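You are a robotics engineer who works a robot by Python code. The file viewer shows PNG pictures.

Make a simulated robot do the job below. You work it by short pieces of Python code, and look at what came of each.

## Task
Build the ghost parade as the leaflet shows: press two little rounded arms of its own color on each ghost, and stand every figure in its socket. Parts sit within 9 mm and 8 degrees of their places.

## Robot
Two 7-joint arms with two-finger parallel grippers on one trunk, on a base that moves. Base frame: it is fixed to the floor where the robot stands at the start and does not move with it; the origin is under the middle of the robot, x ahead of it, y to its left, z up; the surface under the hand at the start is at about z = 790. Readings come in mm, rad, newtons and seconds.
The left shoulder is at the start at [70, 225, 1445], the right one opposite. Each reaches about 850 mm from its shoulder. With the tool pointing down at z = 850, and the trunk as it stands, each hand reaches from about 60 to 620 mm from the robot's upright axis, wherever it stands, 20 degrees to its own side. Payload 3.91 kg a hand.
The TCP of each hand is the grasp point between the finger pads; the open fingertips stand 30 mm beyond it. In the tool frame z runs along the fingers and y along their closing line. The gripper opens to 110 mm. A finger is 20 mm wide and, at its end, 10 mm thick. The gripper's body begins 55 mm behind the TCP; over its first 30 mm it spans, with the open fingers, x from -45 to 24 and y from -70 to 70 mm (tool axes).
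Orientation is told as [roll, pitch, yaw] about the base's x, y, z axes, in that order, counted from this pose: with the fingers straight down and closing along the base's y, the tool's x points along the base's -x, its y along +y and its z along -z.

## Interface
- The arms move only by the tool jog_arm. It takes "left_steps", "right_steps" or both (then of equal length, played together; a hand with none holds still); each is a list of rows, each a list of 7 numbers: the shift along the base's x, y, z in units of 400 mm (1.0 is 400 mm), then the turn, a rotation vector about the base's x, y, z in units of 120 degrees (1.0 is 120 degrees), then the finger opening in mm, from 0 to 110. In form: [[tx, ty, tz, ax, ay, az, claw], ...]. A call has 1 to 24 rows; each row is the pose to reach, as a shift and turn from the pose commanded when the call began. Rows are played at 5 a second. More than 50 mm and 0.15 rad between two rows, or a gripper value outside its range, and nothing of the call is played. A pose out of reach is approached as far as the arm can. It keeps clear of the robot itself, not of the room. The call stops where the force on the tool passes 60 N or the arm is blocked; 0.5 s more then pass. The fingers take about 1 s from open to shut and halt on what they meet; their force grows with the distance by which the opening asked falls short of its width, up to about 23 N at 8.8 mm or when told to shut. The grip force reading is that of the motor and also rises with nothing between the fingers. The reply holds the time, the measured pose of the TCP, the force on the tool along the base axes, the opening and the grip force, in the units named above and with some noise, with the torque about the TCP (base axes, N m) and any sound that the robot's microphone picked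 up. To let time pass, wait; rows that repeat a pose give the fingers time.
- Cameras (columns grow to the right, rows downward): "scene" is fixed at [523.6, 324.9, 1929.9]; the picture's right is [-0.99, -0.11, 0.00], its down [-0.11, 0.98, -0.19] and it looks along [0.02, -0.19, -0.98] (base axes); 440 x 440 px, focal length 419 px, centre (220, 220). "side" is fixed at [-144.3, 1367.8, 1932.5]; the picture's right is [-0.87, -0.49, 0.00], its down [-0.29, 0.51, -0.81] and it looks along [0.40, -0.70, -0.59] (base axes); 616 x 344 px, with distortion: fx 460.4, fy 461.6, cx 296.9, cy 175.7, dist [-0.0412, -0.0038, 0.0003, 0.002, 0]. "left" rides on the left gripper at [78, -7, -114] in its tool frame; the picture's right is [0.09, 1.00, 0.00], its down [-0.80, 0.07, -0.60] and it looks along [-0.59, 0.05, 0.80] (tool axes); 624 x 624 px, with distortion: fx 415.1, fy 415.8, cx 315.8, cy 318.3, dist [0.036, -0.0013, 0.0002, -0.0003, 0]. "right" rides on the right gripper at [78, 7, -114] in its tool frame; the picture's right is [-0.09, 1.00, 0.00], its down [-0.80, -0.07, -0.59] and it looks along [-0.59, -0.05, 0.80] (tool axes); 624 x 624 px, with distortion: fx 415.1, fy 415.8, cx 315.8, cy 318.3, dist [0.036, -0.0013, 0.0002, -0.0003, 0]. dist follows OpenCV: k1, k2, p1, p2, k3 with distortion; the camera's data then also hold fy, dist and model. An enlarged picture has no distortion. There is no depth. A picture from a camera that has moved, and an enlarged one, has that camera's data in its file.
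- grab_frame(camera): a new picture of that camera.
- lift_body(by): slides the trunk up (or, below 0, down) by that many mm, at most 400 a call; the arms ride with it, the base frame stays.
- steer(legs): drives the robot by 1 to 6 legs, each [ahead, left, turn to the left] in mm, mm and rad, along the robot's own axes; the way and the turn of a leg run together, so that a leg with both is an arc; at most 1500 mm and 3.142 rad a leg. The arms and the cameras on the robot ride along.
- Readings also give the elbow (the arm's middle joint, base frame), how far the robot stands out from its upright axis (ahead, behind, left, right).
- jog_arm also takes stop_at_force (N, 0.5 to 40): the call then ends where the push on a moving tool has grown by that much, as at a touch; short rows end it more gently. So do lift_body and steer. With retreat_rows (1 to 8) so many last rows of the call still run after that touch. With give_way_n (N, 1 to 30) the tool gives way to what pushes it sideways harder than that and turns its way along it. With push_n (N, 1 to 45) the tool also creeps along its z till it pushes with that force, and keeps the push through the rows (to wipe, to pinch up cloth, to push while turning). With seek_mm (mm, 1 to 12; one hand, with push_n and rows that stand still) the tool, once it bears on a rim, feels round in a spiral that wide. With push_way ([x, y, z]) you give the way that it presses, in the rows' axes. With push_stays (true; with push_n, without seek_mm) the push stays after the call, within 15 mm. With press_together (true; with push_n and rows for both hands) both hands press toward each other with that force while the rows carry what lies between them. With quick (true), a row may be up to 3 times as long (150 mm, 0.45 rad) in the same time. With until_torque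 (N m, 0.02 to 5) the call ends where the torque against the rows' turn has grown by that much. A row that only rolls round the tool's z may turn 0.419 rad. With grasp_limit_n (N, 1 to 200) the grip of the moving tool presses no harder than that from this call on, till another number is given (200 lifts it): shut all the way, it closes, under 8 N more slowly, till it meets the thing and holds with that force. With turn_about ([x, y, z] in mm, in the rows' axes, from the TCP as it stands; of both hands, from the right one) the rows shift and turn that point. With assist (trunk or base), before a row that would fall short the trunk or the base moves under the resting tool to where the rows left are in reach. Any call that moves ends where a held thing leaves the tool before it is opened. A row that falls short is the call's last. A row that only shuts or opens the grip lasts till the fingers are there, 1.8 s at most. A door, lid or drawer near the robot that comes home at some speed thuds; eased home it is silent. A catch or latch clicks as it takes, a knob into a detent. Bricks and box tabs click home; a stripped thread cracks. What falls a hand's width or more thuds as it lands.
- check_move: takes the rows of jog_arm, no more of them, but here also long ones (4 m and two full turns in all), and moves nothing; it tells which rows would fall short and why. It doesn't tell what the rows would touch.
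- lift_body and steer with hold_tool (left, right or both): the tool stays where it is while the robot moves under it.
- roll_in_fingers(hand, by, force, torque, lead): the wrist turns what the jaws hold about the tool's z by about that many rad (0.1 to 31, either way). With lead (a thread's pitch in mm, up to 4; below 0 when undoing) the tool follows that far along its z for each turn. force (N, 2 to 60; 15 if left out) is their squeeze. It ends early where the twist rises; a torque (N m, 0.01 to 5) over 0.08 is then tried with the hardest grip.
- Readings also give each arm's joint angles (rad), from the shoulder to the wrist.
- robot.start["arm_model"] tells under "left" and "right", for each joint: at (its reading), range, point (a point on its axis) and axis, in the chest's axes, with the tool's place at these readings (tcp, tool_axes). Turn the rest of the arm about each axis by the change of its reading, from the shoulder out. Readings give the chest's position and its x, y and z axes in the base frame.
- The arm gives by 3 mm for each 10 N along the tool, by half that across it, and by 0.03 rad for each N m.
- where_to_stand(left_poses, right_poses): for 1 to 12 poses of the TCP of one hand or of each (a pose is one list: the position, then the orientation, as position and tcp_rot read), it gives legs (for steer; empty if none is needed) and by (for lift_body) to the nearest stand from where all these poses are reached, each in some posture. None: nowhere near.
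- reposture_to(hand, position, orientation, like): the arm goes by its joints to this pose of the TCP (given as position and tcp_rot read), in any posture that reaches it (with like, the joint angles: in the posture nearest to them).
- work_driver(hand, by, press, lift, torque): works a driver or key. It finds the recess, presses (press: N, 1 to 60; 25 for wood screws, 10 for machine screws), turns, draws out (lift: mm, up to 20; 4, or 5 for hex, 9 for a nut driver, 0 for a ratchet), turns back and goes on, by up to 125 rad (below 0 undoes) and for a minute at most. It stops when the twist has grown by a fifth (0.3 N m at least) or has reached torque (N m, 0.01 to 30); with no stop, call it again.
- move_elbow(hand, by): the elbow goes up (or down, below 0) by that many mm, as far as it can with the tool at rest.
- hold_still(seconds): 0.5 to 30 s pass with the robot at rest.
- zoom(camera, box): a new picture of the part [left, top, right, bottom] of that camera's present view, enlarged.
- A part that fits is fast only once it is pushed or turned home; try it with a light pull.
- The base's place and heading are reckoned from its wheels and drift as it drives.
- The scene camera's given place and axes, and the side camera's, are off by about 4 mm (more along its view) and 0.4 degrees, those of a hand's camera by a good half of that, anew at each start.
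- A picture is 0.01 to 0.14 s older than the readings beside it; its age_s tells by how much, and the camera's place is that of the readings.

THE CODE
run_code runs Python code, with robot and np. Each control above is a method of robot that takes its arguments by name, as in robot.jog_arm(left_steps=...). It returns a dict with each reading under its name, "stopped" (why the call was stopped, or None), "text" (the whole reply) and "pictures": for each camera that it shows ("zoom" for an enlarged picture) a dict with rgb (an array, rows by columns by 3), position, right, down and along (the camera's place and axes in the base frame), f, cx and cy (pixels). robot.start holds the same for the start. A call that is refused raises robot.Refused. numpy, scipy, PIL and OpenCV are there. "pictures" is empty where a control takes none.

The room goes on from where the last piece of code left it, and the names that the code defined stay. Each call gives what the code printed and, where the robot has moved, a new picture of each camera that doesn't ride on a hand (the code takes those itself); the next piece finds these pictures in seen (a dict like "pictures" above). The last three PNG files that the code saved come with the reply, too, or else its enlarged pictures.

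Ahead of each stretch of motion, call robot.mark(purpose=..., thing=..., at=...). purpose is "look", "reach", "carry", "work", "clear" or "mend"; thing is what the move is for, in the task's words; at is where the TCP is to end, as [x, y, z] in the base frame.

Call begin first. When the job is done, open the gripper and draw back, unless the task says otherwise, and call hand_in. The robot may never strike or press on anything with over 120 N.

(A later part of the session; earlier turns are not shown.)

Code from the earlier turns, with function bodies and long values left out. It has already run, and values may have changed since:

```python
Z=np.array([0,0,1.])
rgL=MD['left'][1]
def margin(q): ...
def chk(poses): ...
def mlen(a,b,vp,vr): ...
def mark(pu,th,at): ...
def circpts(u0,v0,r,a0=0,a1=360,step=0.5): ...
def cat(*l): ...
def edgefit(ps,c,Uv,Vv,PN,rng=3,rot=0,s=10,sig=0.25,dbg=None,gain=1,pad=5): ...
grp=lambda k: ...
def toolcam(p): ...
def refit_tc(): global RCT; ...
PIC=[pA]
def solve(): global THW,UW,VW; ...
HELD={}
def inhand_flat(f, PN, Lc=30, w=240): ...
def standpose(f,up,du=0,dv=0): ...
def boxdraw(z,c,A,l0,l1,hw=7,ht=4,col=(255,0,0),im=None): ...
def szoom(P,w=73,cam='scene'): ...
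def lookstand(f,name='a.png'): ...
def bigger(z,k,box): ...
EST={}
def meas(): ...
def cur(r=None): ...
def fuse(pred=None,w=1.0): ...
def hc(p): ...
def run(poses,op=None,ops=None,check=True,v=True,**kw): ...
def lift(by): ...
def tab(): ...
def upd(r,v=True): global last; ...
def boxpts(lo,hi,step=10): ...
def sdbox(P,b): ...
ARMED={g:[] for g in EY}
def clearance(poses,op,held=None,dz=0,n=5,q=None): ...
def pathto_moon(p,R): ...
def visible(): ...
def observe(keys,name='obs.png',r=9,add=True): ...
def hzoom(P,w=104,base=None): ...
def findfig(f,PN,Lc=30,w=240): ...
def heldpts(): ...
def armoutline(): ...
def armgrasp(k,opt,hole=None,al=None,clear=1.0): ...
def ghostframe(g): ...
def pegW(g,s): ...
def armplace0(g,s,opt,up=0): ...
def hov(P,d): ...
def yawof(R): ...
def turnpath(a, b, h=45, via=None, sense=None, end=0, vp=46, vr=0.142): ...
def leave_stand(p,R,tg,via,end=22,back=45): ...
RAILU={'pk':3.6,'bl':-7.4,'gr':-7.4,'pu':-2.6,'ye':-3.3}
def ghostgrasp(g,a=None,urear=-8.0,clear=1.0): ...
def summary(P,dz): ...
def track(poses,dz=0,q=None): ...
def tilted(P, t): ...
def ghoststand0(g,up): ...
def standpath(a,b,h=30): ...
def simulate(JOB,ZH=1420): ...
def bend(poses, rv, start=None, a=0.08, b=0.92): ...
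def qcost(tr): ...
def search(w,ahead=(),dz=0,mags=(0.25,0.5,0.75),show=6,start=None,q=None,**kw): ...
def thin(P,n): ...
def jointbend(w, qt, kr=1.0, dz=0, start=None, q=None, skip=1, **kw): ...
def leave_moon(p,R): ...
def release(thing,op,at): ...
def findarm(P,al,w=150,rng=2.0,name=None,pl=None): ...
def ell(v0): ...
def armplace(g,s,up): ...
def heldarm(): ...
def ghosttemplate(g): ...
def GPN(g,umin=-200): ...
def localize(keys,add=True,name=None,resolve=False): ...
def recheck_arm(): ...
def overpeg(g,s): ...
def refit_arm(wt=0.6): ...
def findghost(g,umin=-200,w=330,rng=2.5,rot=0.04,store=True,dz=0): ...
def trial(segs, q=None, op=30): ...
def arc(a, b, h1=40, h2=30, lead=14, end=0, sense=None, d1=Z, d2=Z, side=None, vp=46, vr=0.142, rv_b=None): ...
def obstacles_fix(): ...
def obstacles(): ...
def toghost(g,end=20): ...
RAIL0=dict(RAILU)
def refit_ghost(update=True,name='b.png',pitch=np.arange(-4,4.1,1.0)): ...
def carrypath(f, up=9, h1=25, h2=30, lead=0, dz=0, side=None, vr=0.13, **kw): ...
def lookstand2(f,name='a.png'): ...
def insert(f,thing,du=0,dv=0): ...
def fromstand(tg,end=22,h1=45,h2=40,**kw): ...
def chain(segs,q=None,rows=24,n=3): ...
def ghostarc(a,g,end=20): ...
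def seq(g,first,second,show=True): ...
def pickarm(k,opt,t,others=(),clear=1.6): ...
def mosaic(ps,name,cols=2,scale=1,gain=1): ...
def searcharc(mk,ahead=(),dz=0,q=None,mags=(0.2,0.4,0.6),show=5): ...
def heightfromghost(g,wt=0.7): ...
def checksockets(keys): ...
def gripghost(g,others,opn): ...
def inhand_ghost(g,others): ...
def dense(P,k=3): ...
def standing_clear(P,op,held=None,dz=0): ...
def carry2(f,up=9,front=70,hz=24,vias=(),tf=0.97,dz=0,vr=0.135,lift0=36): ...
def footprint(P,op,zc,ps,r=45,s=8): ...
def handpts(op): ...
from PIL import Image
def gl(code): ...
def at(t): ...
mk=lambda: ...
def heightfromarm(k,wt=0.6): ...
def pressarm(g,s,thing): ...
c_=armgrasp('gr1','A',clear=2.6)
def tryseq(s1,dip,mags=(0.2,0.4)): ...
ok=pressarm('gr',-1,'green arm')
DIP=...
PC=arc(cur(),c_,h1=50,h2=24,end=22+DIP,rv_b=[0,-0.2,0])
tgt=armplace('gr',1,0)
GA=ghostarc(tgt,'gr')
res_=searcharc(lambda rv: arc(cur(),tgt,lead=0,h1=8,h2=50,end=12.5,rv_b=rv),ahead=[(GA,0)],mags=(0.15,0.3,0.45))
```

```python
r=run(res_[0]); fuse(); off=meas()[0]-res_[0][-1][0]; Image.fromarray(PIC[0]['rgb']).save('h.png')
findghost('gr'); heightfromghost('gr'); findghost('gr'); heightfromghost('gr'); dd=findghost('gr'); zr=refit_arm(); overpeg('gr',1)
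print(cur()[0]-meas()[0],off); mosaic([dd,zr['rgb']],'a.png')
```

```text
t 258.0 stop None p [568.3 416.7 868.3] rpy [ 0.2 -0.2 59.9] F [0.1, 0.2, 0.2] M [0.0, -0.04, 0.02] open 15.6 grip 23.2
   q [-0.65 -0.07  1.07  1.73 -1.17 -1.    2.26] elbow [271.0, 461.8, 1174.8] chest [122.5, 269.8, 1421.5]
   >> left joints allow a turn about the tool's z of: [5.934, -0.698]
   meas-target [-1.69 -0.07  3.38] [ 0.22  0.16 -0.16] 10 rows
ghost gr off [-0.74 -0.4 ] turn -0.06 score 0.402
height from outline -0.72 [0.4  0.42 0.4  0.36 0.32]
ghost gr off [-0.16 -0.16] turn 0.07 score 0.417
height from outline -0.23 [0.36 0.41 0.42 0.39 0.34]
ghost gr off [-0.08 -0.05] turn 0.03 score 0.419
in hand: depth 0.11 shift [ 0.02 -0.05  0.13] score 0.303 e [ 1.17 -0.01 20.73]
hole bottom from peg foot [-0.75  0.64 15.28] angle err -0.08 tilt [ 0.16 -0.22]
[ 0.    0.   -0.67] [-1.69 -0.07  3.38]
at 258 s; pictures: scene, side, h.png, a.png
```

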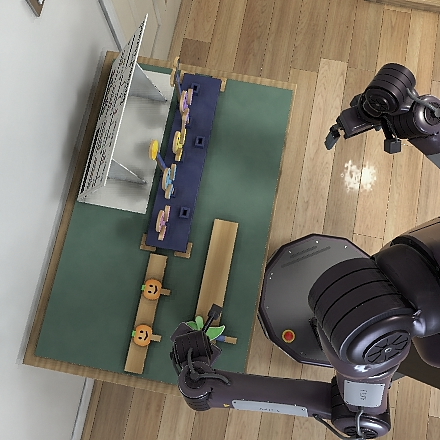

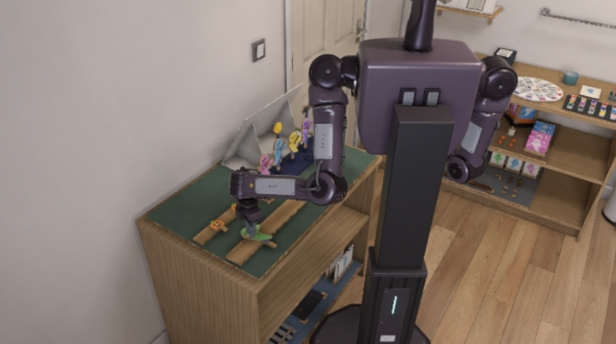

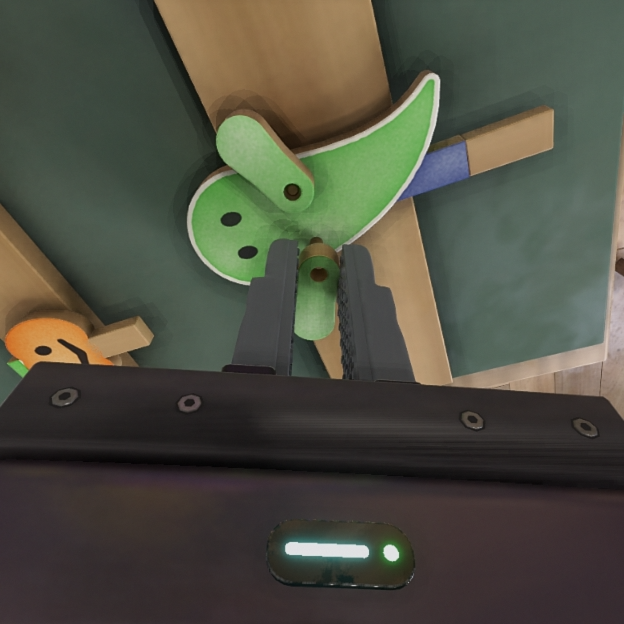

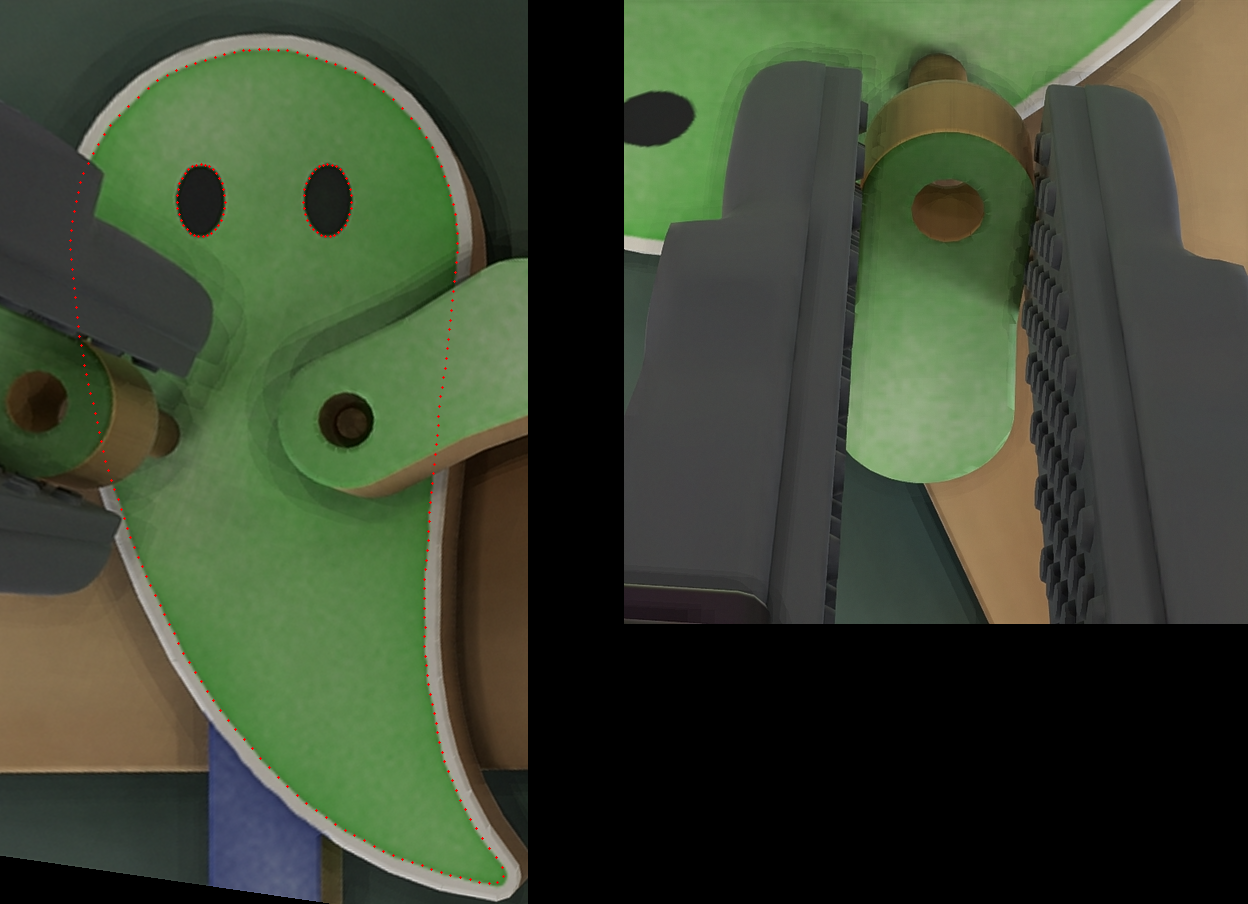

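```python
EST['p'][:2]-=0.3*off[:2]
ok=pressarm('gr',1,'green arm'); print(ok)
if ok:
    ARMED['gr'].append(1); findghost('gr'); HELD.clear()
    P_=toghost('gr'); standing_clear(P_,60); clearance(P_,60); chk(P_)
```

```text
hole bottom from peg foot [-0.25  0.66 15.28] angle err -0.08 tilt [ 0.16 -0.22]
t 260.6 stop stopped in row 10 (left hand): the force on the tool changed by as much as was asked; the commanded pose now lies on the row's line, as far along as the tool got p [570.3 417.7 852.6] rpy [ 0.  -0.1 60.1] F [0.1, -0.6, -0.4] M [-0.02, -0.03, 0.02] open 15.6 grip 22.5
   q [-0.65 -0.07  1.03  1.68 -1.08 -0.98  2.2 ] elbow [270.8, 463.9, 1177.6] chest [122.5, 269.7, 1421.5]
   >> left joints allow a turn about the tool's z of: [5.934, -0.698]
   >> heard: snap
   >> stopped in row 10 (left hand): the force on the tool changed by as much as was asked; the commanded pose now lies on the row's line, as far along as the tool got
   meas-target [0.5  0.77 6.66] [-0.03  0.02  0.15] 12 rows
hole bottom from peg foot [0.49 0.75 0.66] angle err 0.15 tilt [0.02 0.03]
True
ghost gr off [0.81 0.74] turn -0.43 score 0.394
standing: [('pk_arms', (141.6, 11.0)), ('pk', (155.9, 11.0)), ('pk_stem', (177.8, 11.0)), ('bl_arms', (238.9, 11.0)), ('bl', (253.6, 11.0))]
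clear: [('fing', 'gr_arm1', 5.6, 11), ('fing', 'gr_arm-1', 5.6, 11), ('fing', 'gr', 11.7, 11), ('fing', 'gr_top', 12.8, 11), ('fing', 'gr_tail', 15.4, 0)] | my ik err 0.0 q [-0.86  0.73  0.49  1.48 -1.19 -0.41  1.87] rows 12
every row is in reach
at 261 s; pictures: scene, side, 942_zoom.png
```

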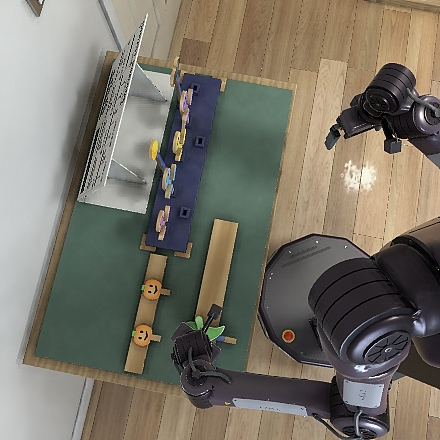

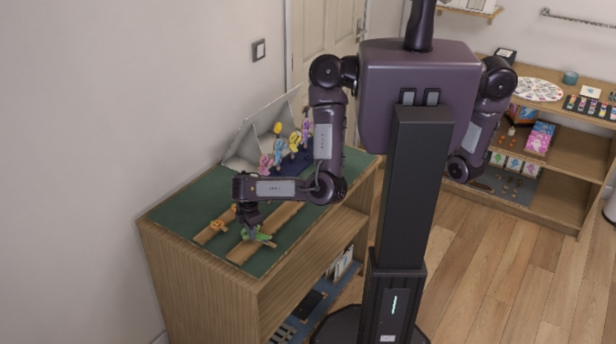

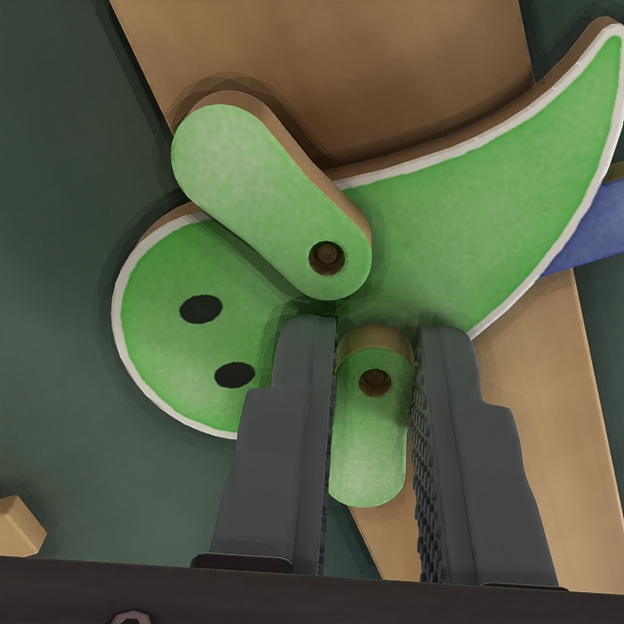

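```python
release('green arm',26,cur()[0]+14*Z)
mark('reach','green ghost',ghostgrasp('gr')[0]); P_=toghost('gr'); r=run(P_,ops=[26]+[60]*(len(P_)-1)); fuse()
print(visible()); Image.fromarray(PIC[0]['rgb']).save('h.png'); print(RAIL0,RAILU)
```

```text
released 26.6 [-0.5, -0.2, -0.4] 261.4
t 264.1 stop None p [607.  400.8 862.1] rpy [-0.4 12.1 -6.5] F [-0.2, 0.0, -0.4] M [0.05, -0.01, 0.01] open 60.3 grip 0.0
   q [-0.81  0.62  0.58  1.48 -1.27 -0.51  1.78] elbow [437.1, 539.5, 1247.3] chest [124.0, 270.1, 1422.1]
   >> left joints allow a turn about the tool's z of: [5.236, -1.396]
   meas-target [-0.06  1.24 -0.2 ] [-0.33  0.2  -0.13] 12 rows
[('ye2', [86.0, 320.0]), ('eblL', [508.0, 258.0]), ('eblR', [470.0, 255.0]), ('egrL', [336.0, 247.0]), ('egrR', [298.0, 245.0]), ('epuL', [89.0, 218.0]), ('epuR', [46.0, 215.0])]
{'pk': 3.6, 'bl': -7.4, 'gr': -7.4, 'pu': -2.6, 'ye': -3.3} {'pk': np.float64(1.360280297380962), 'bl': np.float64(-7.828135925779709), 'gr': -7.4, 'pu': np.float64(-2.214237778356146), 'ye': np.float64(-3.1500319783134567)}
at 264 s; pictures: scene, side, h.png
```

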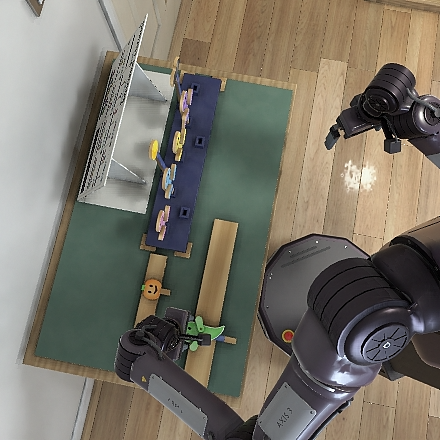

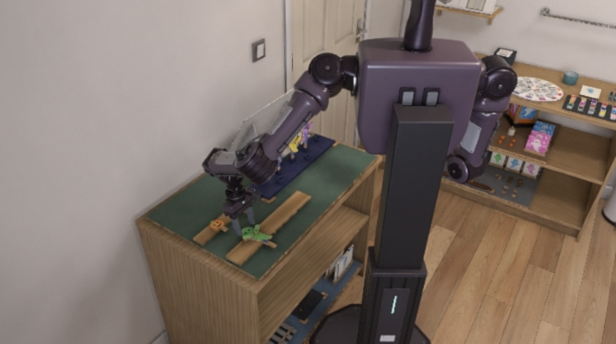

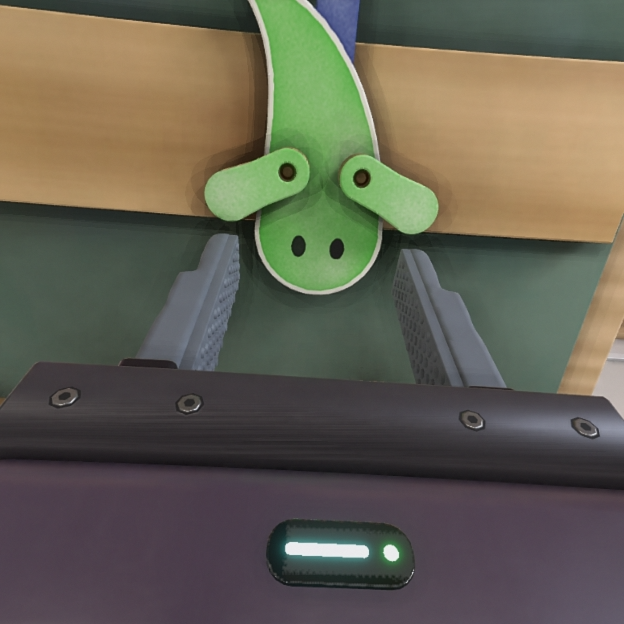

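```python
ok=gripghost('gr',[],60); print(ok)
if ok:
    inhand_ghost('gr',[])
    for dz in (0,60,90,120):
        print('--- dz',dz)
        P_=carry2('gr',front=75,dz=dz); q_=clearance(P_,50,heldpts(),n=5); standing_clear(P_,50,heldpts())
        I_=[standpose('gr',9),standpose('gr',-10),standpose('gr',-26)]; clearance(I_,50,dz=-dz,q=q_,n=5)
        chk(thin(P_,20)+[hov(x,dz) for x in I_])
```

```text
height from outline -0.07 [0.36 0.4  0.41 0.39 0.35]
ghost gr off [0.32 0.63] turn 0.17 score 0.409
rail edge -8.0 from [ 3.77  0.14 19.43]
clear: [('fing', 'rail1', 1.6, 3), ('fing', 'gr_arm-1', 2.0, 2), ('fing', 'gr_arm1', 2.0, 2), ('fing', 'gr', 4.0, 2), ('fing', 'gr_top', 9.0, 1), ('fing', 'table', 9.4, 3)] | my ik err 0.0 q [-0.81  0.68  0.47  1.42 -1.17 -0.45  1.8 ] rows 4
t 265.5 stop None p [602.7 399.2 841.1] rpy [ 0.2 11.8 -5.7] F [0.3, 0.4, 0.3] M [-0.02, -0.02, 0.01] open 60.3 grip 0.1
   q [-0.78  0.6   0.54  1.43 -1.21 -0.53  1.75] elbow [438.9, 529.8, 1237.7] chest [123.7, 270.0, 1422.1]
   >> left joints allow a turn about the tool's z of: [5.411, -5.585]
   meas-target [-0.24 -1.14 -1.04] [ 0.19 -0.25  0.33] 4 rows
t 266.6 stop None p [602.9 399.1 841.4] rpy [ 0.2 12.  -5.7] F [0.0, -0.7, 0.4] M [0.03, -0.01, -0.01] open 50.2 grip 23.0
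   q [-0.77  0.61  0.53  1.42 -1.22 -0.53  1.75] elbow [439.1, 532.9, 1238.5] chest [123.7, 270.0, 1422.0]
   >> left joints allow a turn about the tool's z of: [5.411, -5.585]
   meas-target [-0.   -0.44 -0.28] [0.24 0.12 0.24] 1 rows
True
height from outline 0.44 [0.31 0.35 0.38 0.38 0.35]
ghost gr off [-0.53 -0.65] turn -0.32 score 0.386
tab end in tool [121.95   0.99  50.96] h [-0.98 -0.01 -0.21]
--- dz 0
clear: [('held', 'rail1', 4.1, 0), ('fing', 'rail1', 5.3, 0), ('held', 's_gr', 9.0, 22), ('held', 'pu_arms', 12.9, 22), ('fing', 'table', 13.2, 0)] | my ik err 192.5 q [ 0.93 -0.24 -1.72  0.03  0.   -1.26  2.17] rows 23
standing: [('pu_arms', (12.9, 22.0)), ('bat', (15.1, 22.0)), ('bat_stem', (17.7, 22.0)), ('pu', (26.9, 22.0)), ('bl_arms', (36.4, 11.3))]
clear: [('fing', 'pu_arms', 14.7, 2), ('fing', 'bat', 15.1, 0), ('fing', 'bat_stem', 17.7, 0), ('fing', 'pu', 30.8, 1), ('fing', 'pu_stem', 53.1, 1)] | my ik err 73.9 q [ 0.94  0.04 -1.73  0.53 -0.   -1.48  2.21] rows 3
left hand would fall short: row 18, 19, 20, 21, 22, 23 (row 18: the arm is stretched; short by 17.0 mm and 0.035 rad; the last pose is in reach with the trunk moved by -200.0 mm; with assist the robot looks for a place from which the rows are in reach)
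--- dz 60
clear: [('held', 'rail1', 4.1, 0), ('fing', 'rail1', 5.3, 0), ('fing', 'table', 13.2, 0), ('held', 'table', 16.1, 0), ('held', 'bat', 17.9, 23)] | my ik err 0.0 q [ 1.01 -0.18 -1.69  0.17 -0.03 -1.32  2.12] rows 24
standing: [('bat', (17.9, 23.0)), ('bat_stem', (21.9, 23.0)), ('pu_arms', (25.8, 21.7)), ('pu', (29.4, 23.0)), ('bl_arms', (42.1, 10.0))]
clear: [('fing', 'pu_arms', 14.7, 2), ('fing', 'bat', 15.1, 0), ('fing', 'bat_stem', 17.7, 0), ('fing', 'pu', 30.8, 1), ('fing', 'pu_stem', 53.1, 1)] | my ik err 127.9 q [ 0.99 -0.02 -1.71  0.53  0.   -1.45  2.14] rows 3
left hand would fall short: row 22, 23 (row 22: joint 4 at its end (1 is at the shoulder); short by 11.0 mm and 0.0 rad; the last pose is in reach with the trunk moved by -150.0 mm; with assist the robot looks for a place from which the rows are in reach)
--- dz 90
clear: [('held', 'rail1', 4.1, 0), ('fing', 'rail1', 5.3, 0), ('fing', 'table', 13.2, 0), ('held', 'table', 16.1, 0), ('held', 'bat', 17.9, 23)] | my ik err 0.0 q [ 1.12 -0.03 -1.68  0.46 -0.43 -1.45  2.44] rows 24
standing: [('bat', (17.9, 23.0)), ('bat_stem', (22.1, 23.0)), ('pu_arms', (32.7, 23.0)), ('pu', (39.9, 23.0)), ('bl_arms', (46.4, 10.0))]
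clear: [('fing', 'pu_arms', 14.7, 2), ('fing', 'bat', 15.1, 0), ('fing', 'bat_stem', 17.7, 0), ('fing', 'pu', 30.8, 1), ('fing', 'pu_stem', 53.1, 1)] | my ik err 33.0 q [ 0.99 -0.27 -1.69  0.03  0.   -1.24  2.1 ] rows 3
every row is in reach
--- dz 120
clear: [('held', 'rail1', 4.1, 0), ('fing', 'rail1', 5.3, 0), ('fing', 'table', 13.2, 0), ('held', 'table', 16.1, 0), ('held', 'bat', 17.9, 23)] | my ik err 5.4 q [ 1.17  0.04 -1.62  0.6  -0.58 -1.52  2.53] rows 24
standing: [('bat', (17.9, 23.0)), ('bat_stem', (22.1, 23.0)), ('pu', (45.1, 23.0)), ('pk_arms', (49.6, 7.7)), ('bl', (51.4, 10.7))]
clear: [('fing', 'pu_arms', 14.7, 2), ('fing', 'bat', 15.1, 0), ('fing', 'bat_stem', 17.7, 0), ('fing', 'pu', 30.8, 1), ('fing', 'pu_stem', 53.1, 1)] | my ik err 0.0 q [ 1.1  -0.04 -1.69  0.44 -0.37 -1.44  2.4 ] rows 3
every row is in reach
at 267 s; pictures: scene, side, b.png
```

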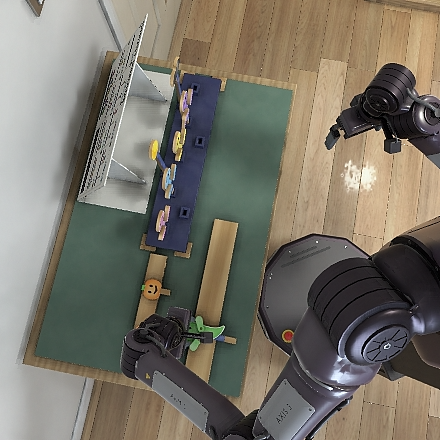

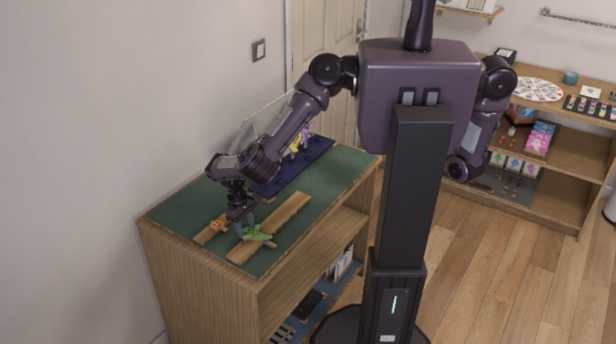

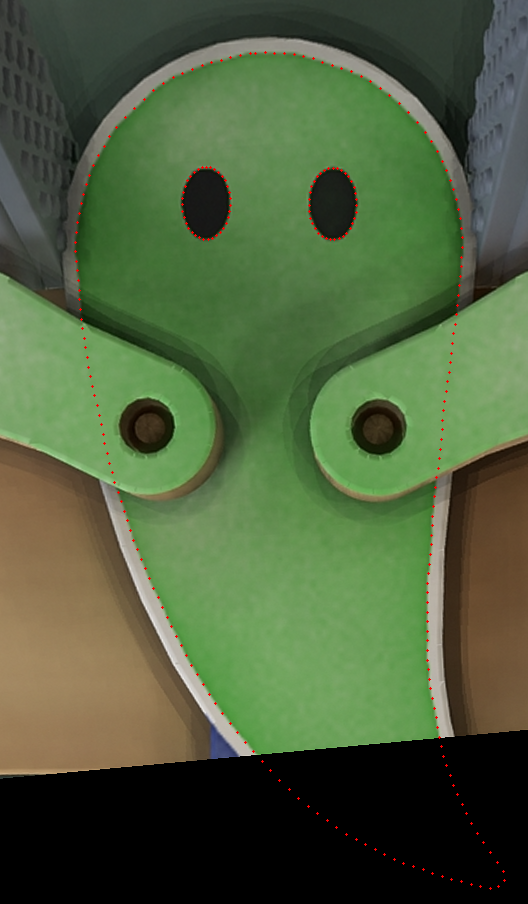

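```python
for dz,vias in ((125,[]),(125,[[535,150,885]]),(125,[[550,130,900]])):
    P_=carry2('gr',front=75,dz=dz,vias=vias); tr=track(P_); print(len(P_),[round(t[1],1) for t in tr]); print([round(margin(t[0]),2) for t in tr]); standing_clear(P_,50,heldpts())
    I_=[standpose('gr',9),standpose('gr',-10),standpose('gr',-26)]; chk(thin(P_,21)+[hov(x,dz) for x in I_])
P_=carry2('gr',front=75,dz=125)
for (p,R),t in zip(P_,track(P_)): print(p.round(),(p+R@HELD['e']).round(),t[0].round(2))
print(rgL)
```

```text
24 [np.float64(0.0), np.float64(0.0), np.float64(0.0), np.float64(0.0), np.float64(0.0), np.float64(0.0), np.float64(0.0), np.float64(0.0), np.float64(0.0), np.float64(0.0), np.float64(7.2), np.float64(0.0), np.float64(0.0), np.float64(0.0), np.float64(0.0), np.float64(0.0), np.float64(0.0), np.float64(0.0), np.float64(0.0), np.float64(0.0), np.float64(0.0), np.float64(0.0), np.float64(0.0), np.float64(0.0)]
[np.float64(0.25), np.float64(0.25), np.float64(0.25), np.float64(0.24), np.float64(0.25), np.float64(0.26), np.float64(0.27), np.float64(0.26), np.float64(0.23), np.float64(0.14), np.float64(0.0), np.float64(0.0), np.float64(0.26), np.float64(0.27), np.float64(0.2), np.float64(0.15), np.float64(0.11), np.float64(0.1), np.float64(0.11), np.float64(0.14), np.float64(0.21), np.float64(0.34), np.float64(0.44), np.float64(0.45)]
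standing: [('bat', (17.9, 23.0)), ('bat_stem', (22.1, 23.0)), ('pu', (47.6, 23.0)), ('pk_arms', (49.9, 7.7)), ('bl', (52.0, 10.7))]
left hand would fall short: row 11, 12, 13, 14, 15, 16, 17, 18, 19, 20 (row 11: joint 5, 7 at its end (1 is at the shoulder); short by 78.0 mm and 0.175 rad; another posture of the arm reaches the last pose; with assist the robot looks for a place from which the rows are in reach)
24 [np.float64(0.0), np.float64(0.0), np.float64(0.0), np.float64(0.0), np.float64(0.0), np.float64(0.0), np.float64(0.0), np.float64(0.0), np.float64(0.0), np.float64(0.0), np.float64(0.0), np.float64(0.0), np.float64(0.0), np.float64(0.0), np.float64(0.0), np.float64(0.0), np.float64(0.0), np.float64(0.0), np.float64(0.0), np.float64(0.0), np.float64(0.0), np.float64(0.0), np.float64(0.0), np.float64(0.0)]
[np.float64(0.25), np.float64(0.25), np.float64(0.25), np.float64(0.24), np.float64(0.26), np.float64(0.28), np.float64(0.29), np.float64(0.29), np.float64(0.28), np.float64(0.24), np.float64(0.16), np.float64(0.2), np.float64(0.29), np.float64(0.34), np.float64(0.26), np.float64(0.2), np.float64(0.15), np.float64(0.13), np.float64(0.13), np.float64(0.15), np.float64(0.22), np.float64(0.35), np.float64(0.44), np.float64(0.45)]
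standing: [('bat', (17.9, 23.0)), ('bat_stem', (22.1, 23.0)), ('bl_arms', (26.9, 10.0)), ('pk_arms', (28.6, 8.3)), ('bl', (29.4, 10.7))]
every row is in reach
24 [np.float64(0.0), np.float64(0.0), np.float64(0.0), np.float64(0.0), np.float64(0.0), np.float64(0.0), np.float64(0.0), np.float64(0.0), np.float64(0.0), np.float64(0.0), np.float64(0.0), np.float64(0.0), np.float64(0.0), np.float64(0.0), np.float64(0.0), np.float64(0.0), np.float64(0.0), np.float64(0.0), np.float64(0.0), np.float64(0.0), np.float64(0.0), np.float64(0.0), np.float64(0.0), np.float64(0.0)]
[np.float64(0.25), np.float64(0.25), np.float64(0.25), np.float64(0.24), np.float64(0.26), np.float64(0.27), np.float64(0.28), np.float64(0.28), np.float64(0.26), np.float64(0.21), np.float64(0.1), np.float64(0.0), np.float64(0.23), np.float64(0.31), np.float64(0.26), np.float64(0.2), np.float64(0.15), np.float64(0.13), np.float64(0.13), np.float64(0.15), np.float64(0.21), np.float64(0.35), np.float64(0.43), np.float64(0.45)]
standing: [('bat', (17.9, 23.0)), ('bl', (21.1, 10.7)), ('bat_stem', (22.1, 23.0)), ('pk', (23.6, 9.3)), ('pk_stem', (24.6, 9.7))]
every row is in reach
[603. 400. 846.] [474. 415. 822.] [-0.79  0.63  0.52  1.43 -1.21 -0.51  1.77]
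[603. 400. 856.] [474. 415. 832.] [-0.82  0.66  0.52  1.47 -1.22 -0.48  1.82]
[603. 398. 866.] [474. 412. 840.] [-0.86  0.69  0.52  1.51 -1.22 -0.45  1.87]
[604. 379. 887.] [476. 394. 857.] [-0.91  0.69  0.56  1.64 -1.23 -0.48  1.96]
[606. 345. 905.] [481. 358. 864.] [-0.9   0.69  0.56  1.77 -1.21 -0.56  2.05]
[607. 310. 922.] [486. 323. 871.] [-0.88  0.7   0.53  1.87 -1.2  -0.65  2.15]
[609. 274. 939.] [492. 287. 878.] [-0.83  0.74  0.48  1.96 -1.19 -0.73  2.27]
[610. 239. 956.] [498. 251. 886.] [-0.76  0.8   0.4   2.02 -1.2  -0.82  2.39]
[609. 204. 972.] [503. 215. 893.] [-0.64  0.88  0.27  2.06 -1.24 -0.92  2.55]
[607. 168. 987.] [508. 178. 900.] [-0.43  0.94  0.07  2.07 -1.33 -1.01  2.75]
[ 605.  132. 1002.] [514. 142. 907.] [-0.13  0.99 -0.22  2.05 -1.47 -1.08  3.  ]
[ 603.   96. 1018.] [520. 105. 915.] [-0.2   0.32  0.21  2.03 -1.47 -1.6   2.36]
[ 600.   60. 1032.] [526.  68. 923.] [-0.14  0.43  0.02  2.02 -1.2  -1.66  2.29]
[ 596.   23. 1044.] [532.  30. 929.] [ 0.    0.47 -0.15  1.96 -1.14 -1.74  2.35]
[ 592.  -14. 1057.] [537.  -8. 936.] [ 0.15  0.49 -0.33  1.88 -1.09 -1.81  2.4 ]
[ 587.  -50. 1069.] [543. -46. 945.] [ 0.32  0.5  -0.51  1.79 -1.03 -1.86  2.44]
[ 583.  -87. 1081.] [550. -84. 953.] [ 0.48  0.48 -0.68  1.68 -0.96 -1.89  2.47]
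[ 577. -125. 1090.] [ 556. -123.  960.] [ 0.65  0.44 -0.86  1.54 -0.9  -1.91  2.5 ]
[ 572. -163. 1099.] [ 562. -161.  967.] [ 0.8   0.37 -1.03  1.37 -0.85 -1.9   2.53]
[ 566. -200. 1107.] [ 568. -200.  975.] [ 0.95  0.27 -1.19  1.18 -0.81 -1.86  2.56]
[ 562. -238. 1116.] [ 575. -239.  984.] [ 1.07  0.13 -1.35  0.94 -0.76 -1.79  2.58]
[ 591. -258. 1117.] [ 612. -260.  987.] [ 1.15  0.07 -1.5   0.75 -0.7  -1.66  2.58]
[ 618. -261. 1109.] [ 642. -264.  979.] [ 1.17  0.06 -1.58  0.66 -0.64 -1.57  2.55]
[ 627. -262. 1104.] [ 651. -264.  974.] [ 1.17  0.05 -1.61  0.62 -0.6  -1.53  2.53]
[[-1.15  2.97]
 [-0.4   2.57]
 [-2.57  2.57]
 [ 0.03  2.51]
 [-1.47  1.47]
 [-2.01  2.01]
 [-3.    3.  ]]
at 267 s; pictures: scene, side
```

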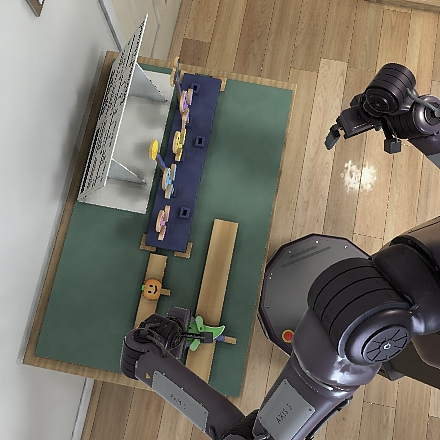

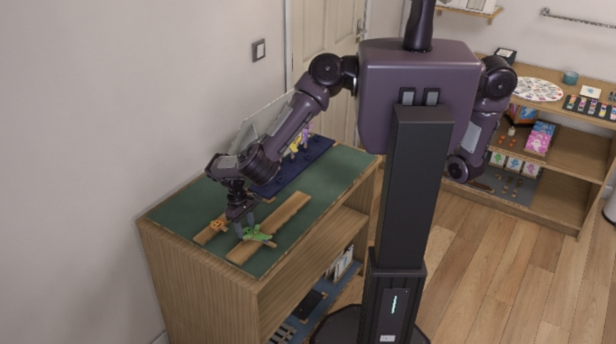

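```python
for vias in ([[525,130,870]],[[530,100,872]],[[535,70,875]],[[520,100,865]],[[540,40,880]]):
    P_=carry2('gr',front=75,dz=125,vias=vias); tr=track(P_); print(vias,len(P_),'err',round(max(t[1] for t in tr),1),'margins',np.round([margin(t[0]) for t in tr],2)); standing_clear(P_[:-4],50,heldpts())
    I_=[standpose('gr',9),standpose('gr',-10),standpose('gr',-26)]; chk(thin(P_,21)+[hov(x,125) for x in I_])
```

```text
[[525, 130, 870]] 24 err 0.0 margins [0.25 0.25 0.25 0.24 0.27 0.3  0.32 0.33 0.34 0.35 0.39 0.41 0.46 0.37 0.29 0.22 0.18 0.15 0.14 0.16 0.22 0.34 0.43 0.46]
standing: [('bl_arms', (30.5, 10.0)), ('pk_arms', (33.8, 9.3)), ('bl', (38.8, 11.3)), ('pk', (39.2, 10.7)), ('bl_stem', (40.0, 11.3))]
every row is in reach
[[530, 100, 872]] 24 err 0.0 margins [0.25 0.25 0.25 0.24 0.27 0.3  0.32 0.33 0.34 0.35 0.4  0.47 0.49 0.39 0.31 0.24 0.19 0.16 0.15 0.17 0.22 0.34 0.43 0.46]
standing: [('bl_arms', (29.8, 10.3)), ('pk_arms', (33.7, 9.3)), ('bl', (37.4, 11.7)), ('pk', (38.1, 11.0)), ('bl_stem', (38.5, 11.7))]
every row is in reach
[[535, 70, 875]] 24 err 0.0 margins [0.25 0.25 0.25 0.24 0.27 0.3  0.31 0.33 0.33 0.34 0.39 0.47 0.51 0.41 0.32 0.25 0.2  0.17 0.16 0.17 0.22 0.34 0.43 0.46]
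standing: [('bl_arms', (29.6, 10.7)), ('pk_arms', (34.2, 9.3)), ('bl', (35.8, 12.0)), ('bl_stem', (36.9, 12.0)), ('pk', (37.6, 11.0))]
every row is in reach
[[520, 100, 865]] 24 err 0.0 margins [0.25 0.25 0.25 0.25 0.27 0.3  0.33 0.35 0.37 0.41 0.49 0.57 0.49 0.39 0.31 0.25 0.2  0.17 0.15 0.17 0.22 0.33 0.42 0.46]
standing: [('bl_arms', (37.4, 10.7)), ('pk_arms', (39.9, 9.7)), ('bl', (45.4, 12.0)), ('bl_stem', (46.5, 12.0)), ('pk', (46.9, 10.7))]
every row is in reach
[[540, 40, 880]] 24 err 0.0 margins [0.25 0.25 0.25 0.24 0.27 0.29 0.31 0.32 0.32 0.32 0.35 0.43 0.52 0.42 0.33 0.26 0.21 0.17 0.16 0.17 0.22 0.34 0.43 0.46]
standing: [('bl_arms', (30.5, 10.3)), ('bl', (35.1, 12.0)), ('pk_arms', (35.2, 9.3)), ('bl_stem', (36.2, 12.0)), ('pk', (38.0, 11.0))]
every row is in reach
at 267 s; pictures: scene, side
```

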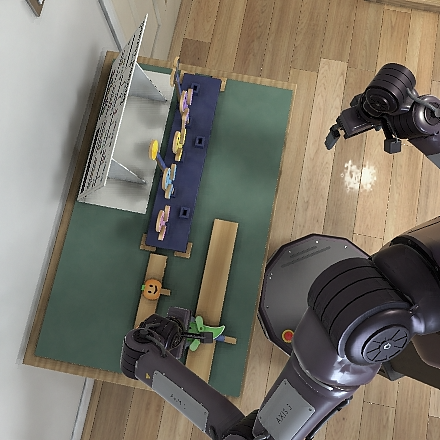

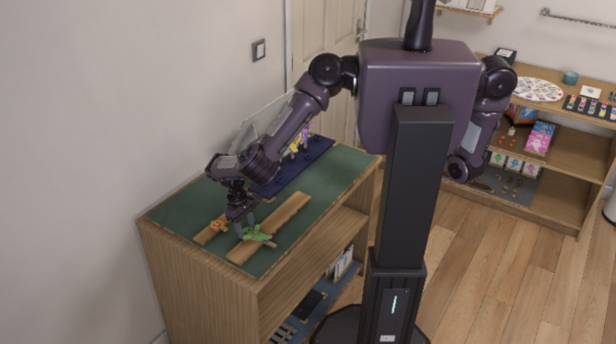

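```python
P_=carry2('gr',front=75,dz=125,vias=[[520,100,865]]); clearance(P_,50,heldpts(),n=7)
mark('carry','green ghost',standpose('gr',9)[0]); r=run(P_); fuse(); tab(); refit_ghost()
p,R=cur(); standing_clear([(p-z*Z,R) for z in np.linspace(0,125,8)],50,heldpts())
clearance([(p-125*Z,R)],50,heldpts(),dz=-125,n=8)
```

```text
clear: [('held', 'rail1', 4.1, 0), ('fing', 'rail1', 5.3, 0), ('fing', 'table', 13.2, 0), ('held', 'table', 16.1, 0), ('held', 'bat', 17.9, 23), ('held', 'bat_stem', 22.1, 23), ('held', 'bl_arms', 37.5, 11)] | my ik err 0.0 q [ 1.16  0.07 -1.61  0.65 -0.52 -1.55  2.47] rows 24
t 272.6 stop None p [ 626.4 -262.8 1106. ] rpy [ -3.1 -78.   -2.6] F [-0.8, -0.2, 0.2] M [0.0, 0.01, 0.04] open 50.2 grip 23.3
   q [ 1.16  0.11 -1.59  0.74 -0.52 -1.59  2.46] elbow [490.5, 72.6, 1302.7] chest [124.4, 264.5, 1421.5]
   >> left joints allow a turn about the tool's z of: [5.934, -1.92]
   meas-target [-0.6  -0.75  1.78] [-0.18  0.01 -0.22] 24 rows
tab (u,v,z) [ -0.51  -1.3  135.78] lean [-0.    0.18]
pitch scores [0.33 0.36 0.38 0.4  0.4  0.39 0.38 0.35 0.33] best -0.27 shift [-0.25 -0.01 -0.04]
standing: [('pu_arms', (13.8, 6.7)), ('bat', (15.5, 5.0)), ('bat_stem', (18.4, 5.0)), ('pu', (27.8, 5.7)), ('pu_stem', (50.8, 5.7))]
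clear: [('held', 's_gr', 10.8, 0), ('held', 'pu_arms', 13.8, 0), ('fing', 'bat', 15.5, 0), ('held', 'bat', 18.3, 0), ('fing', 'bat_stem', 18.4, 0), ('held', 'bat_stem', 22.9, 0), ('fing', 'pu_arms', 23.0, 0), ('held', 'pu', 27.8, 0)] | my ik err 0.0 q [ 1.16  0.11 -1.59  0.72 -0.51 -1.58  2.45] rows 1
at 273 s; pictures: scene, side, b.png
```

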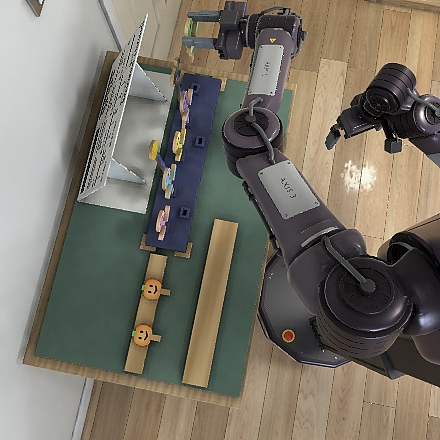

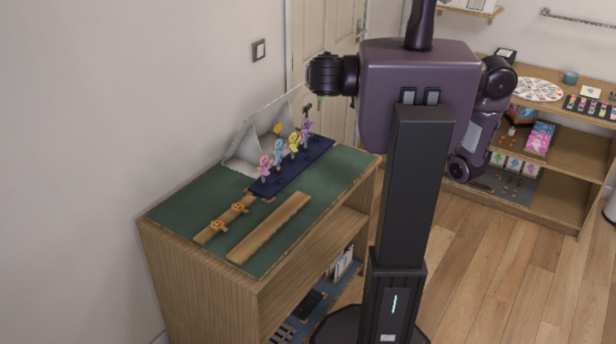

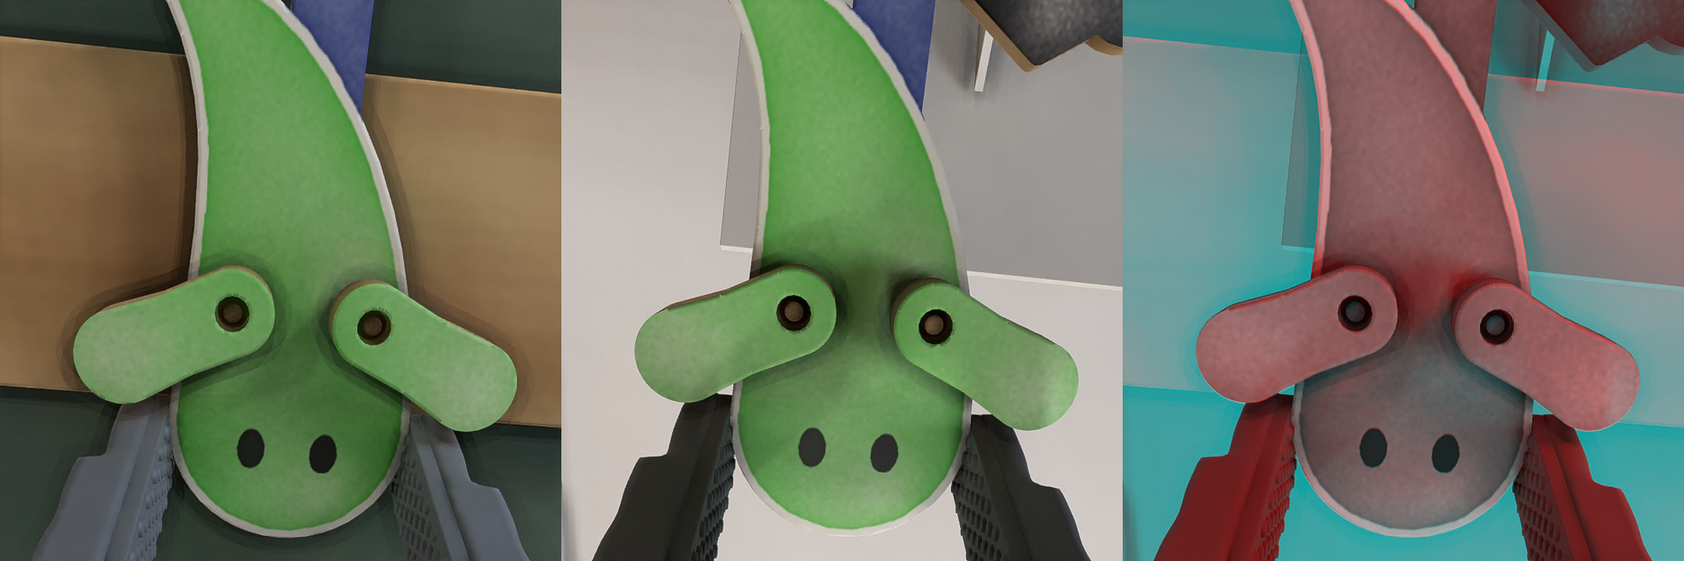

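```python
r=lift(-125); fuse(); lookstand2('gr')
```

```text
t 274.7 stop None p [ 626.9 -261.1  981.1] rpy [ -3.4 -78.   -2.3] F [-0.3, 0.3, -1.1] M [0.0, 0.0, 0.0] open 50.2 grip 23.1
   q [ 1.17  0.1  -1.58  0.72 -0.6  -1.58  2.53] elbow [488.8, 69.8, 1178.6] chest [123.4, 267.0, 1294.5]
tab (u,v,z) [-0.27  0.27 11.42] lean [0.04 0.22]
at 275 s; pictures: scene, side, a.png
```

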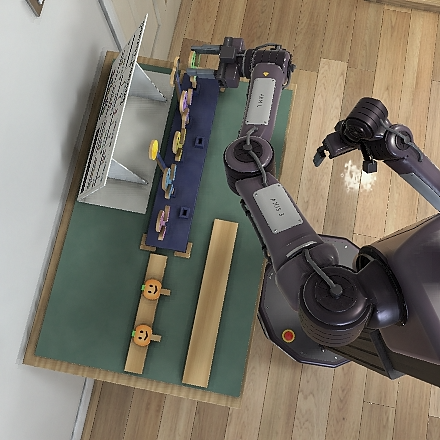

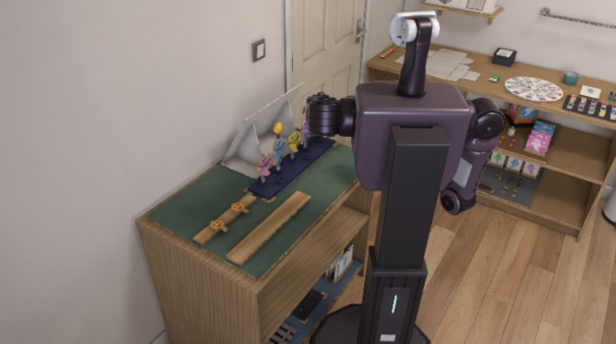

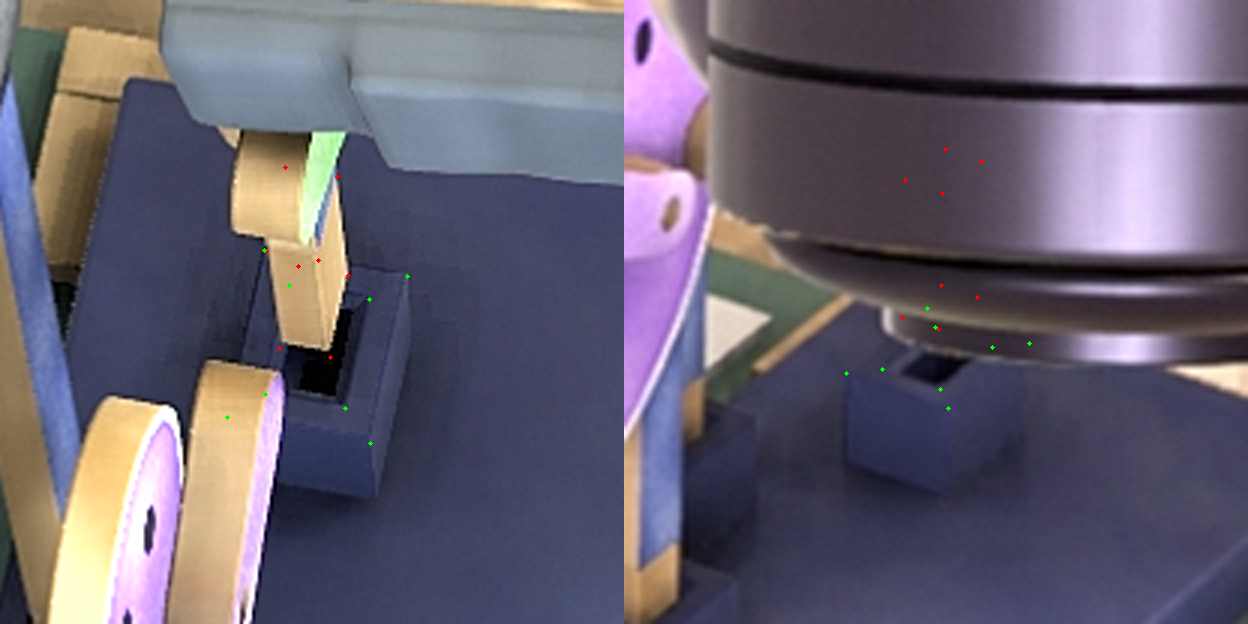

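```python
o=insert('gr','green ghost',du=0,dv=0.8); print(o)
standing_clear([cur()]*2,62)
```

```text
tab (u,v,z) [-0.27  0.27 11.42] lean [0.04 0.22]
t 277.4 stop stopped in row 11 (left hand): the force on the tool changed by as much as was asked; the commanded pose now lies on the row's line, as far along as the tool got p [ 626.1 -262.7  949.8] rpy [ -1.  -78.7  -4.5] F [0.4, 1.0, 1.2] M [0.05, -0.05, 0.02] open 50.2 grip 22.7
   q [ 1.14  0.01 -1.67  0.55 -0.49 -1.5   2.49] elbow [460.9, 62.8, 1167.8] chest [123.2, 267.1, 1294.4]
   >> left joints allow a turn about the tool's z of: [5.76, -1.745]
   >> stopped in row 11 (left hand): the force on the tool changed by as much as was asked; the commanded pose now lies on the row's line, as far along as the tool got
   meas-target [-0.25 -1.82  7.41] [ 0.23 -0.7   0.02] 12 rows
tab (u,v,z) [  1.46  -0.36 -19.79] lean [-0.67 -0.3 ]
[  1.46  -0.36 -19.79]
standing: [('pu_arms', (10.3, 0.0)), ('bat_stem', (16.4, 0.0)), ('bat', (20.3, 1.0)), ('pu', (26.4, 0.0)), ('pu_stem', (48.4, 0.0))]
at 277 s; pictures: scene, side
```

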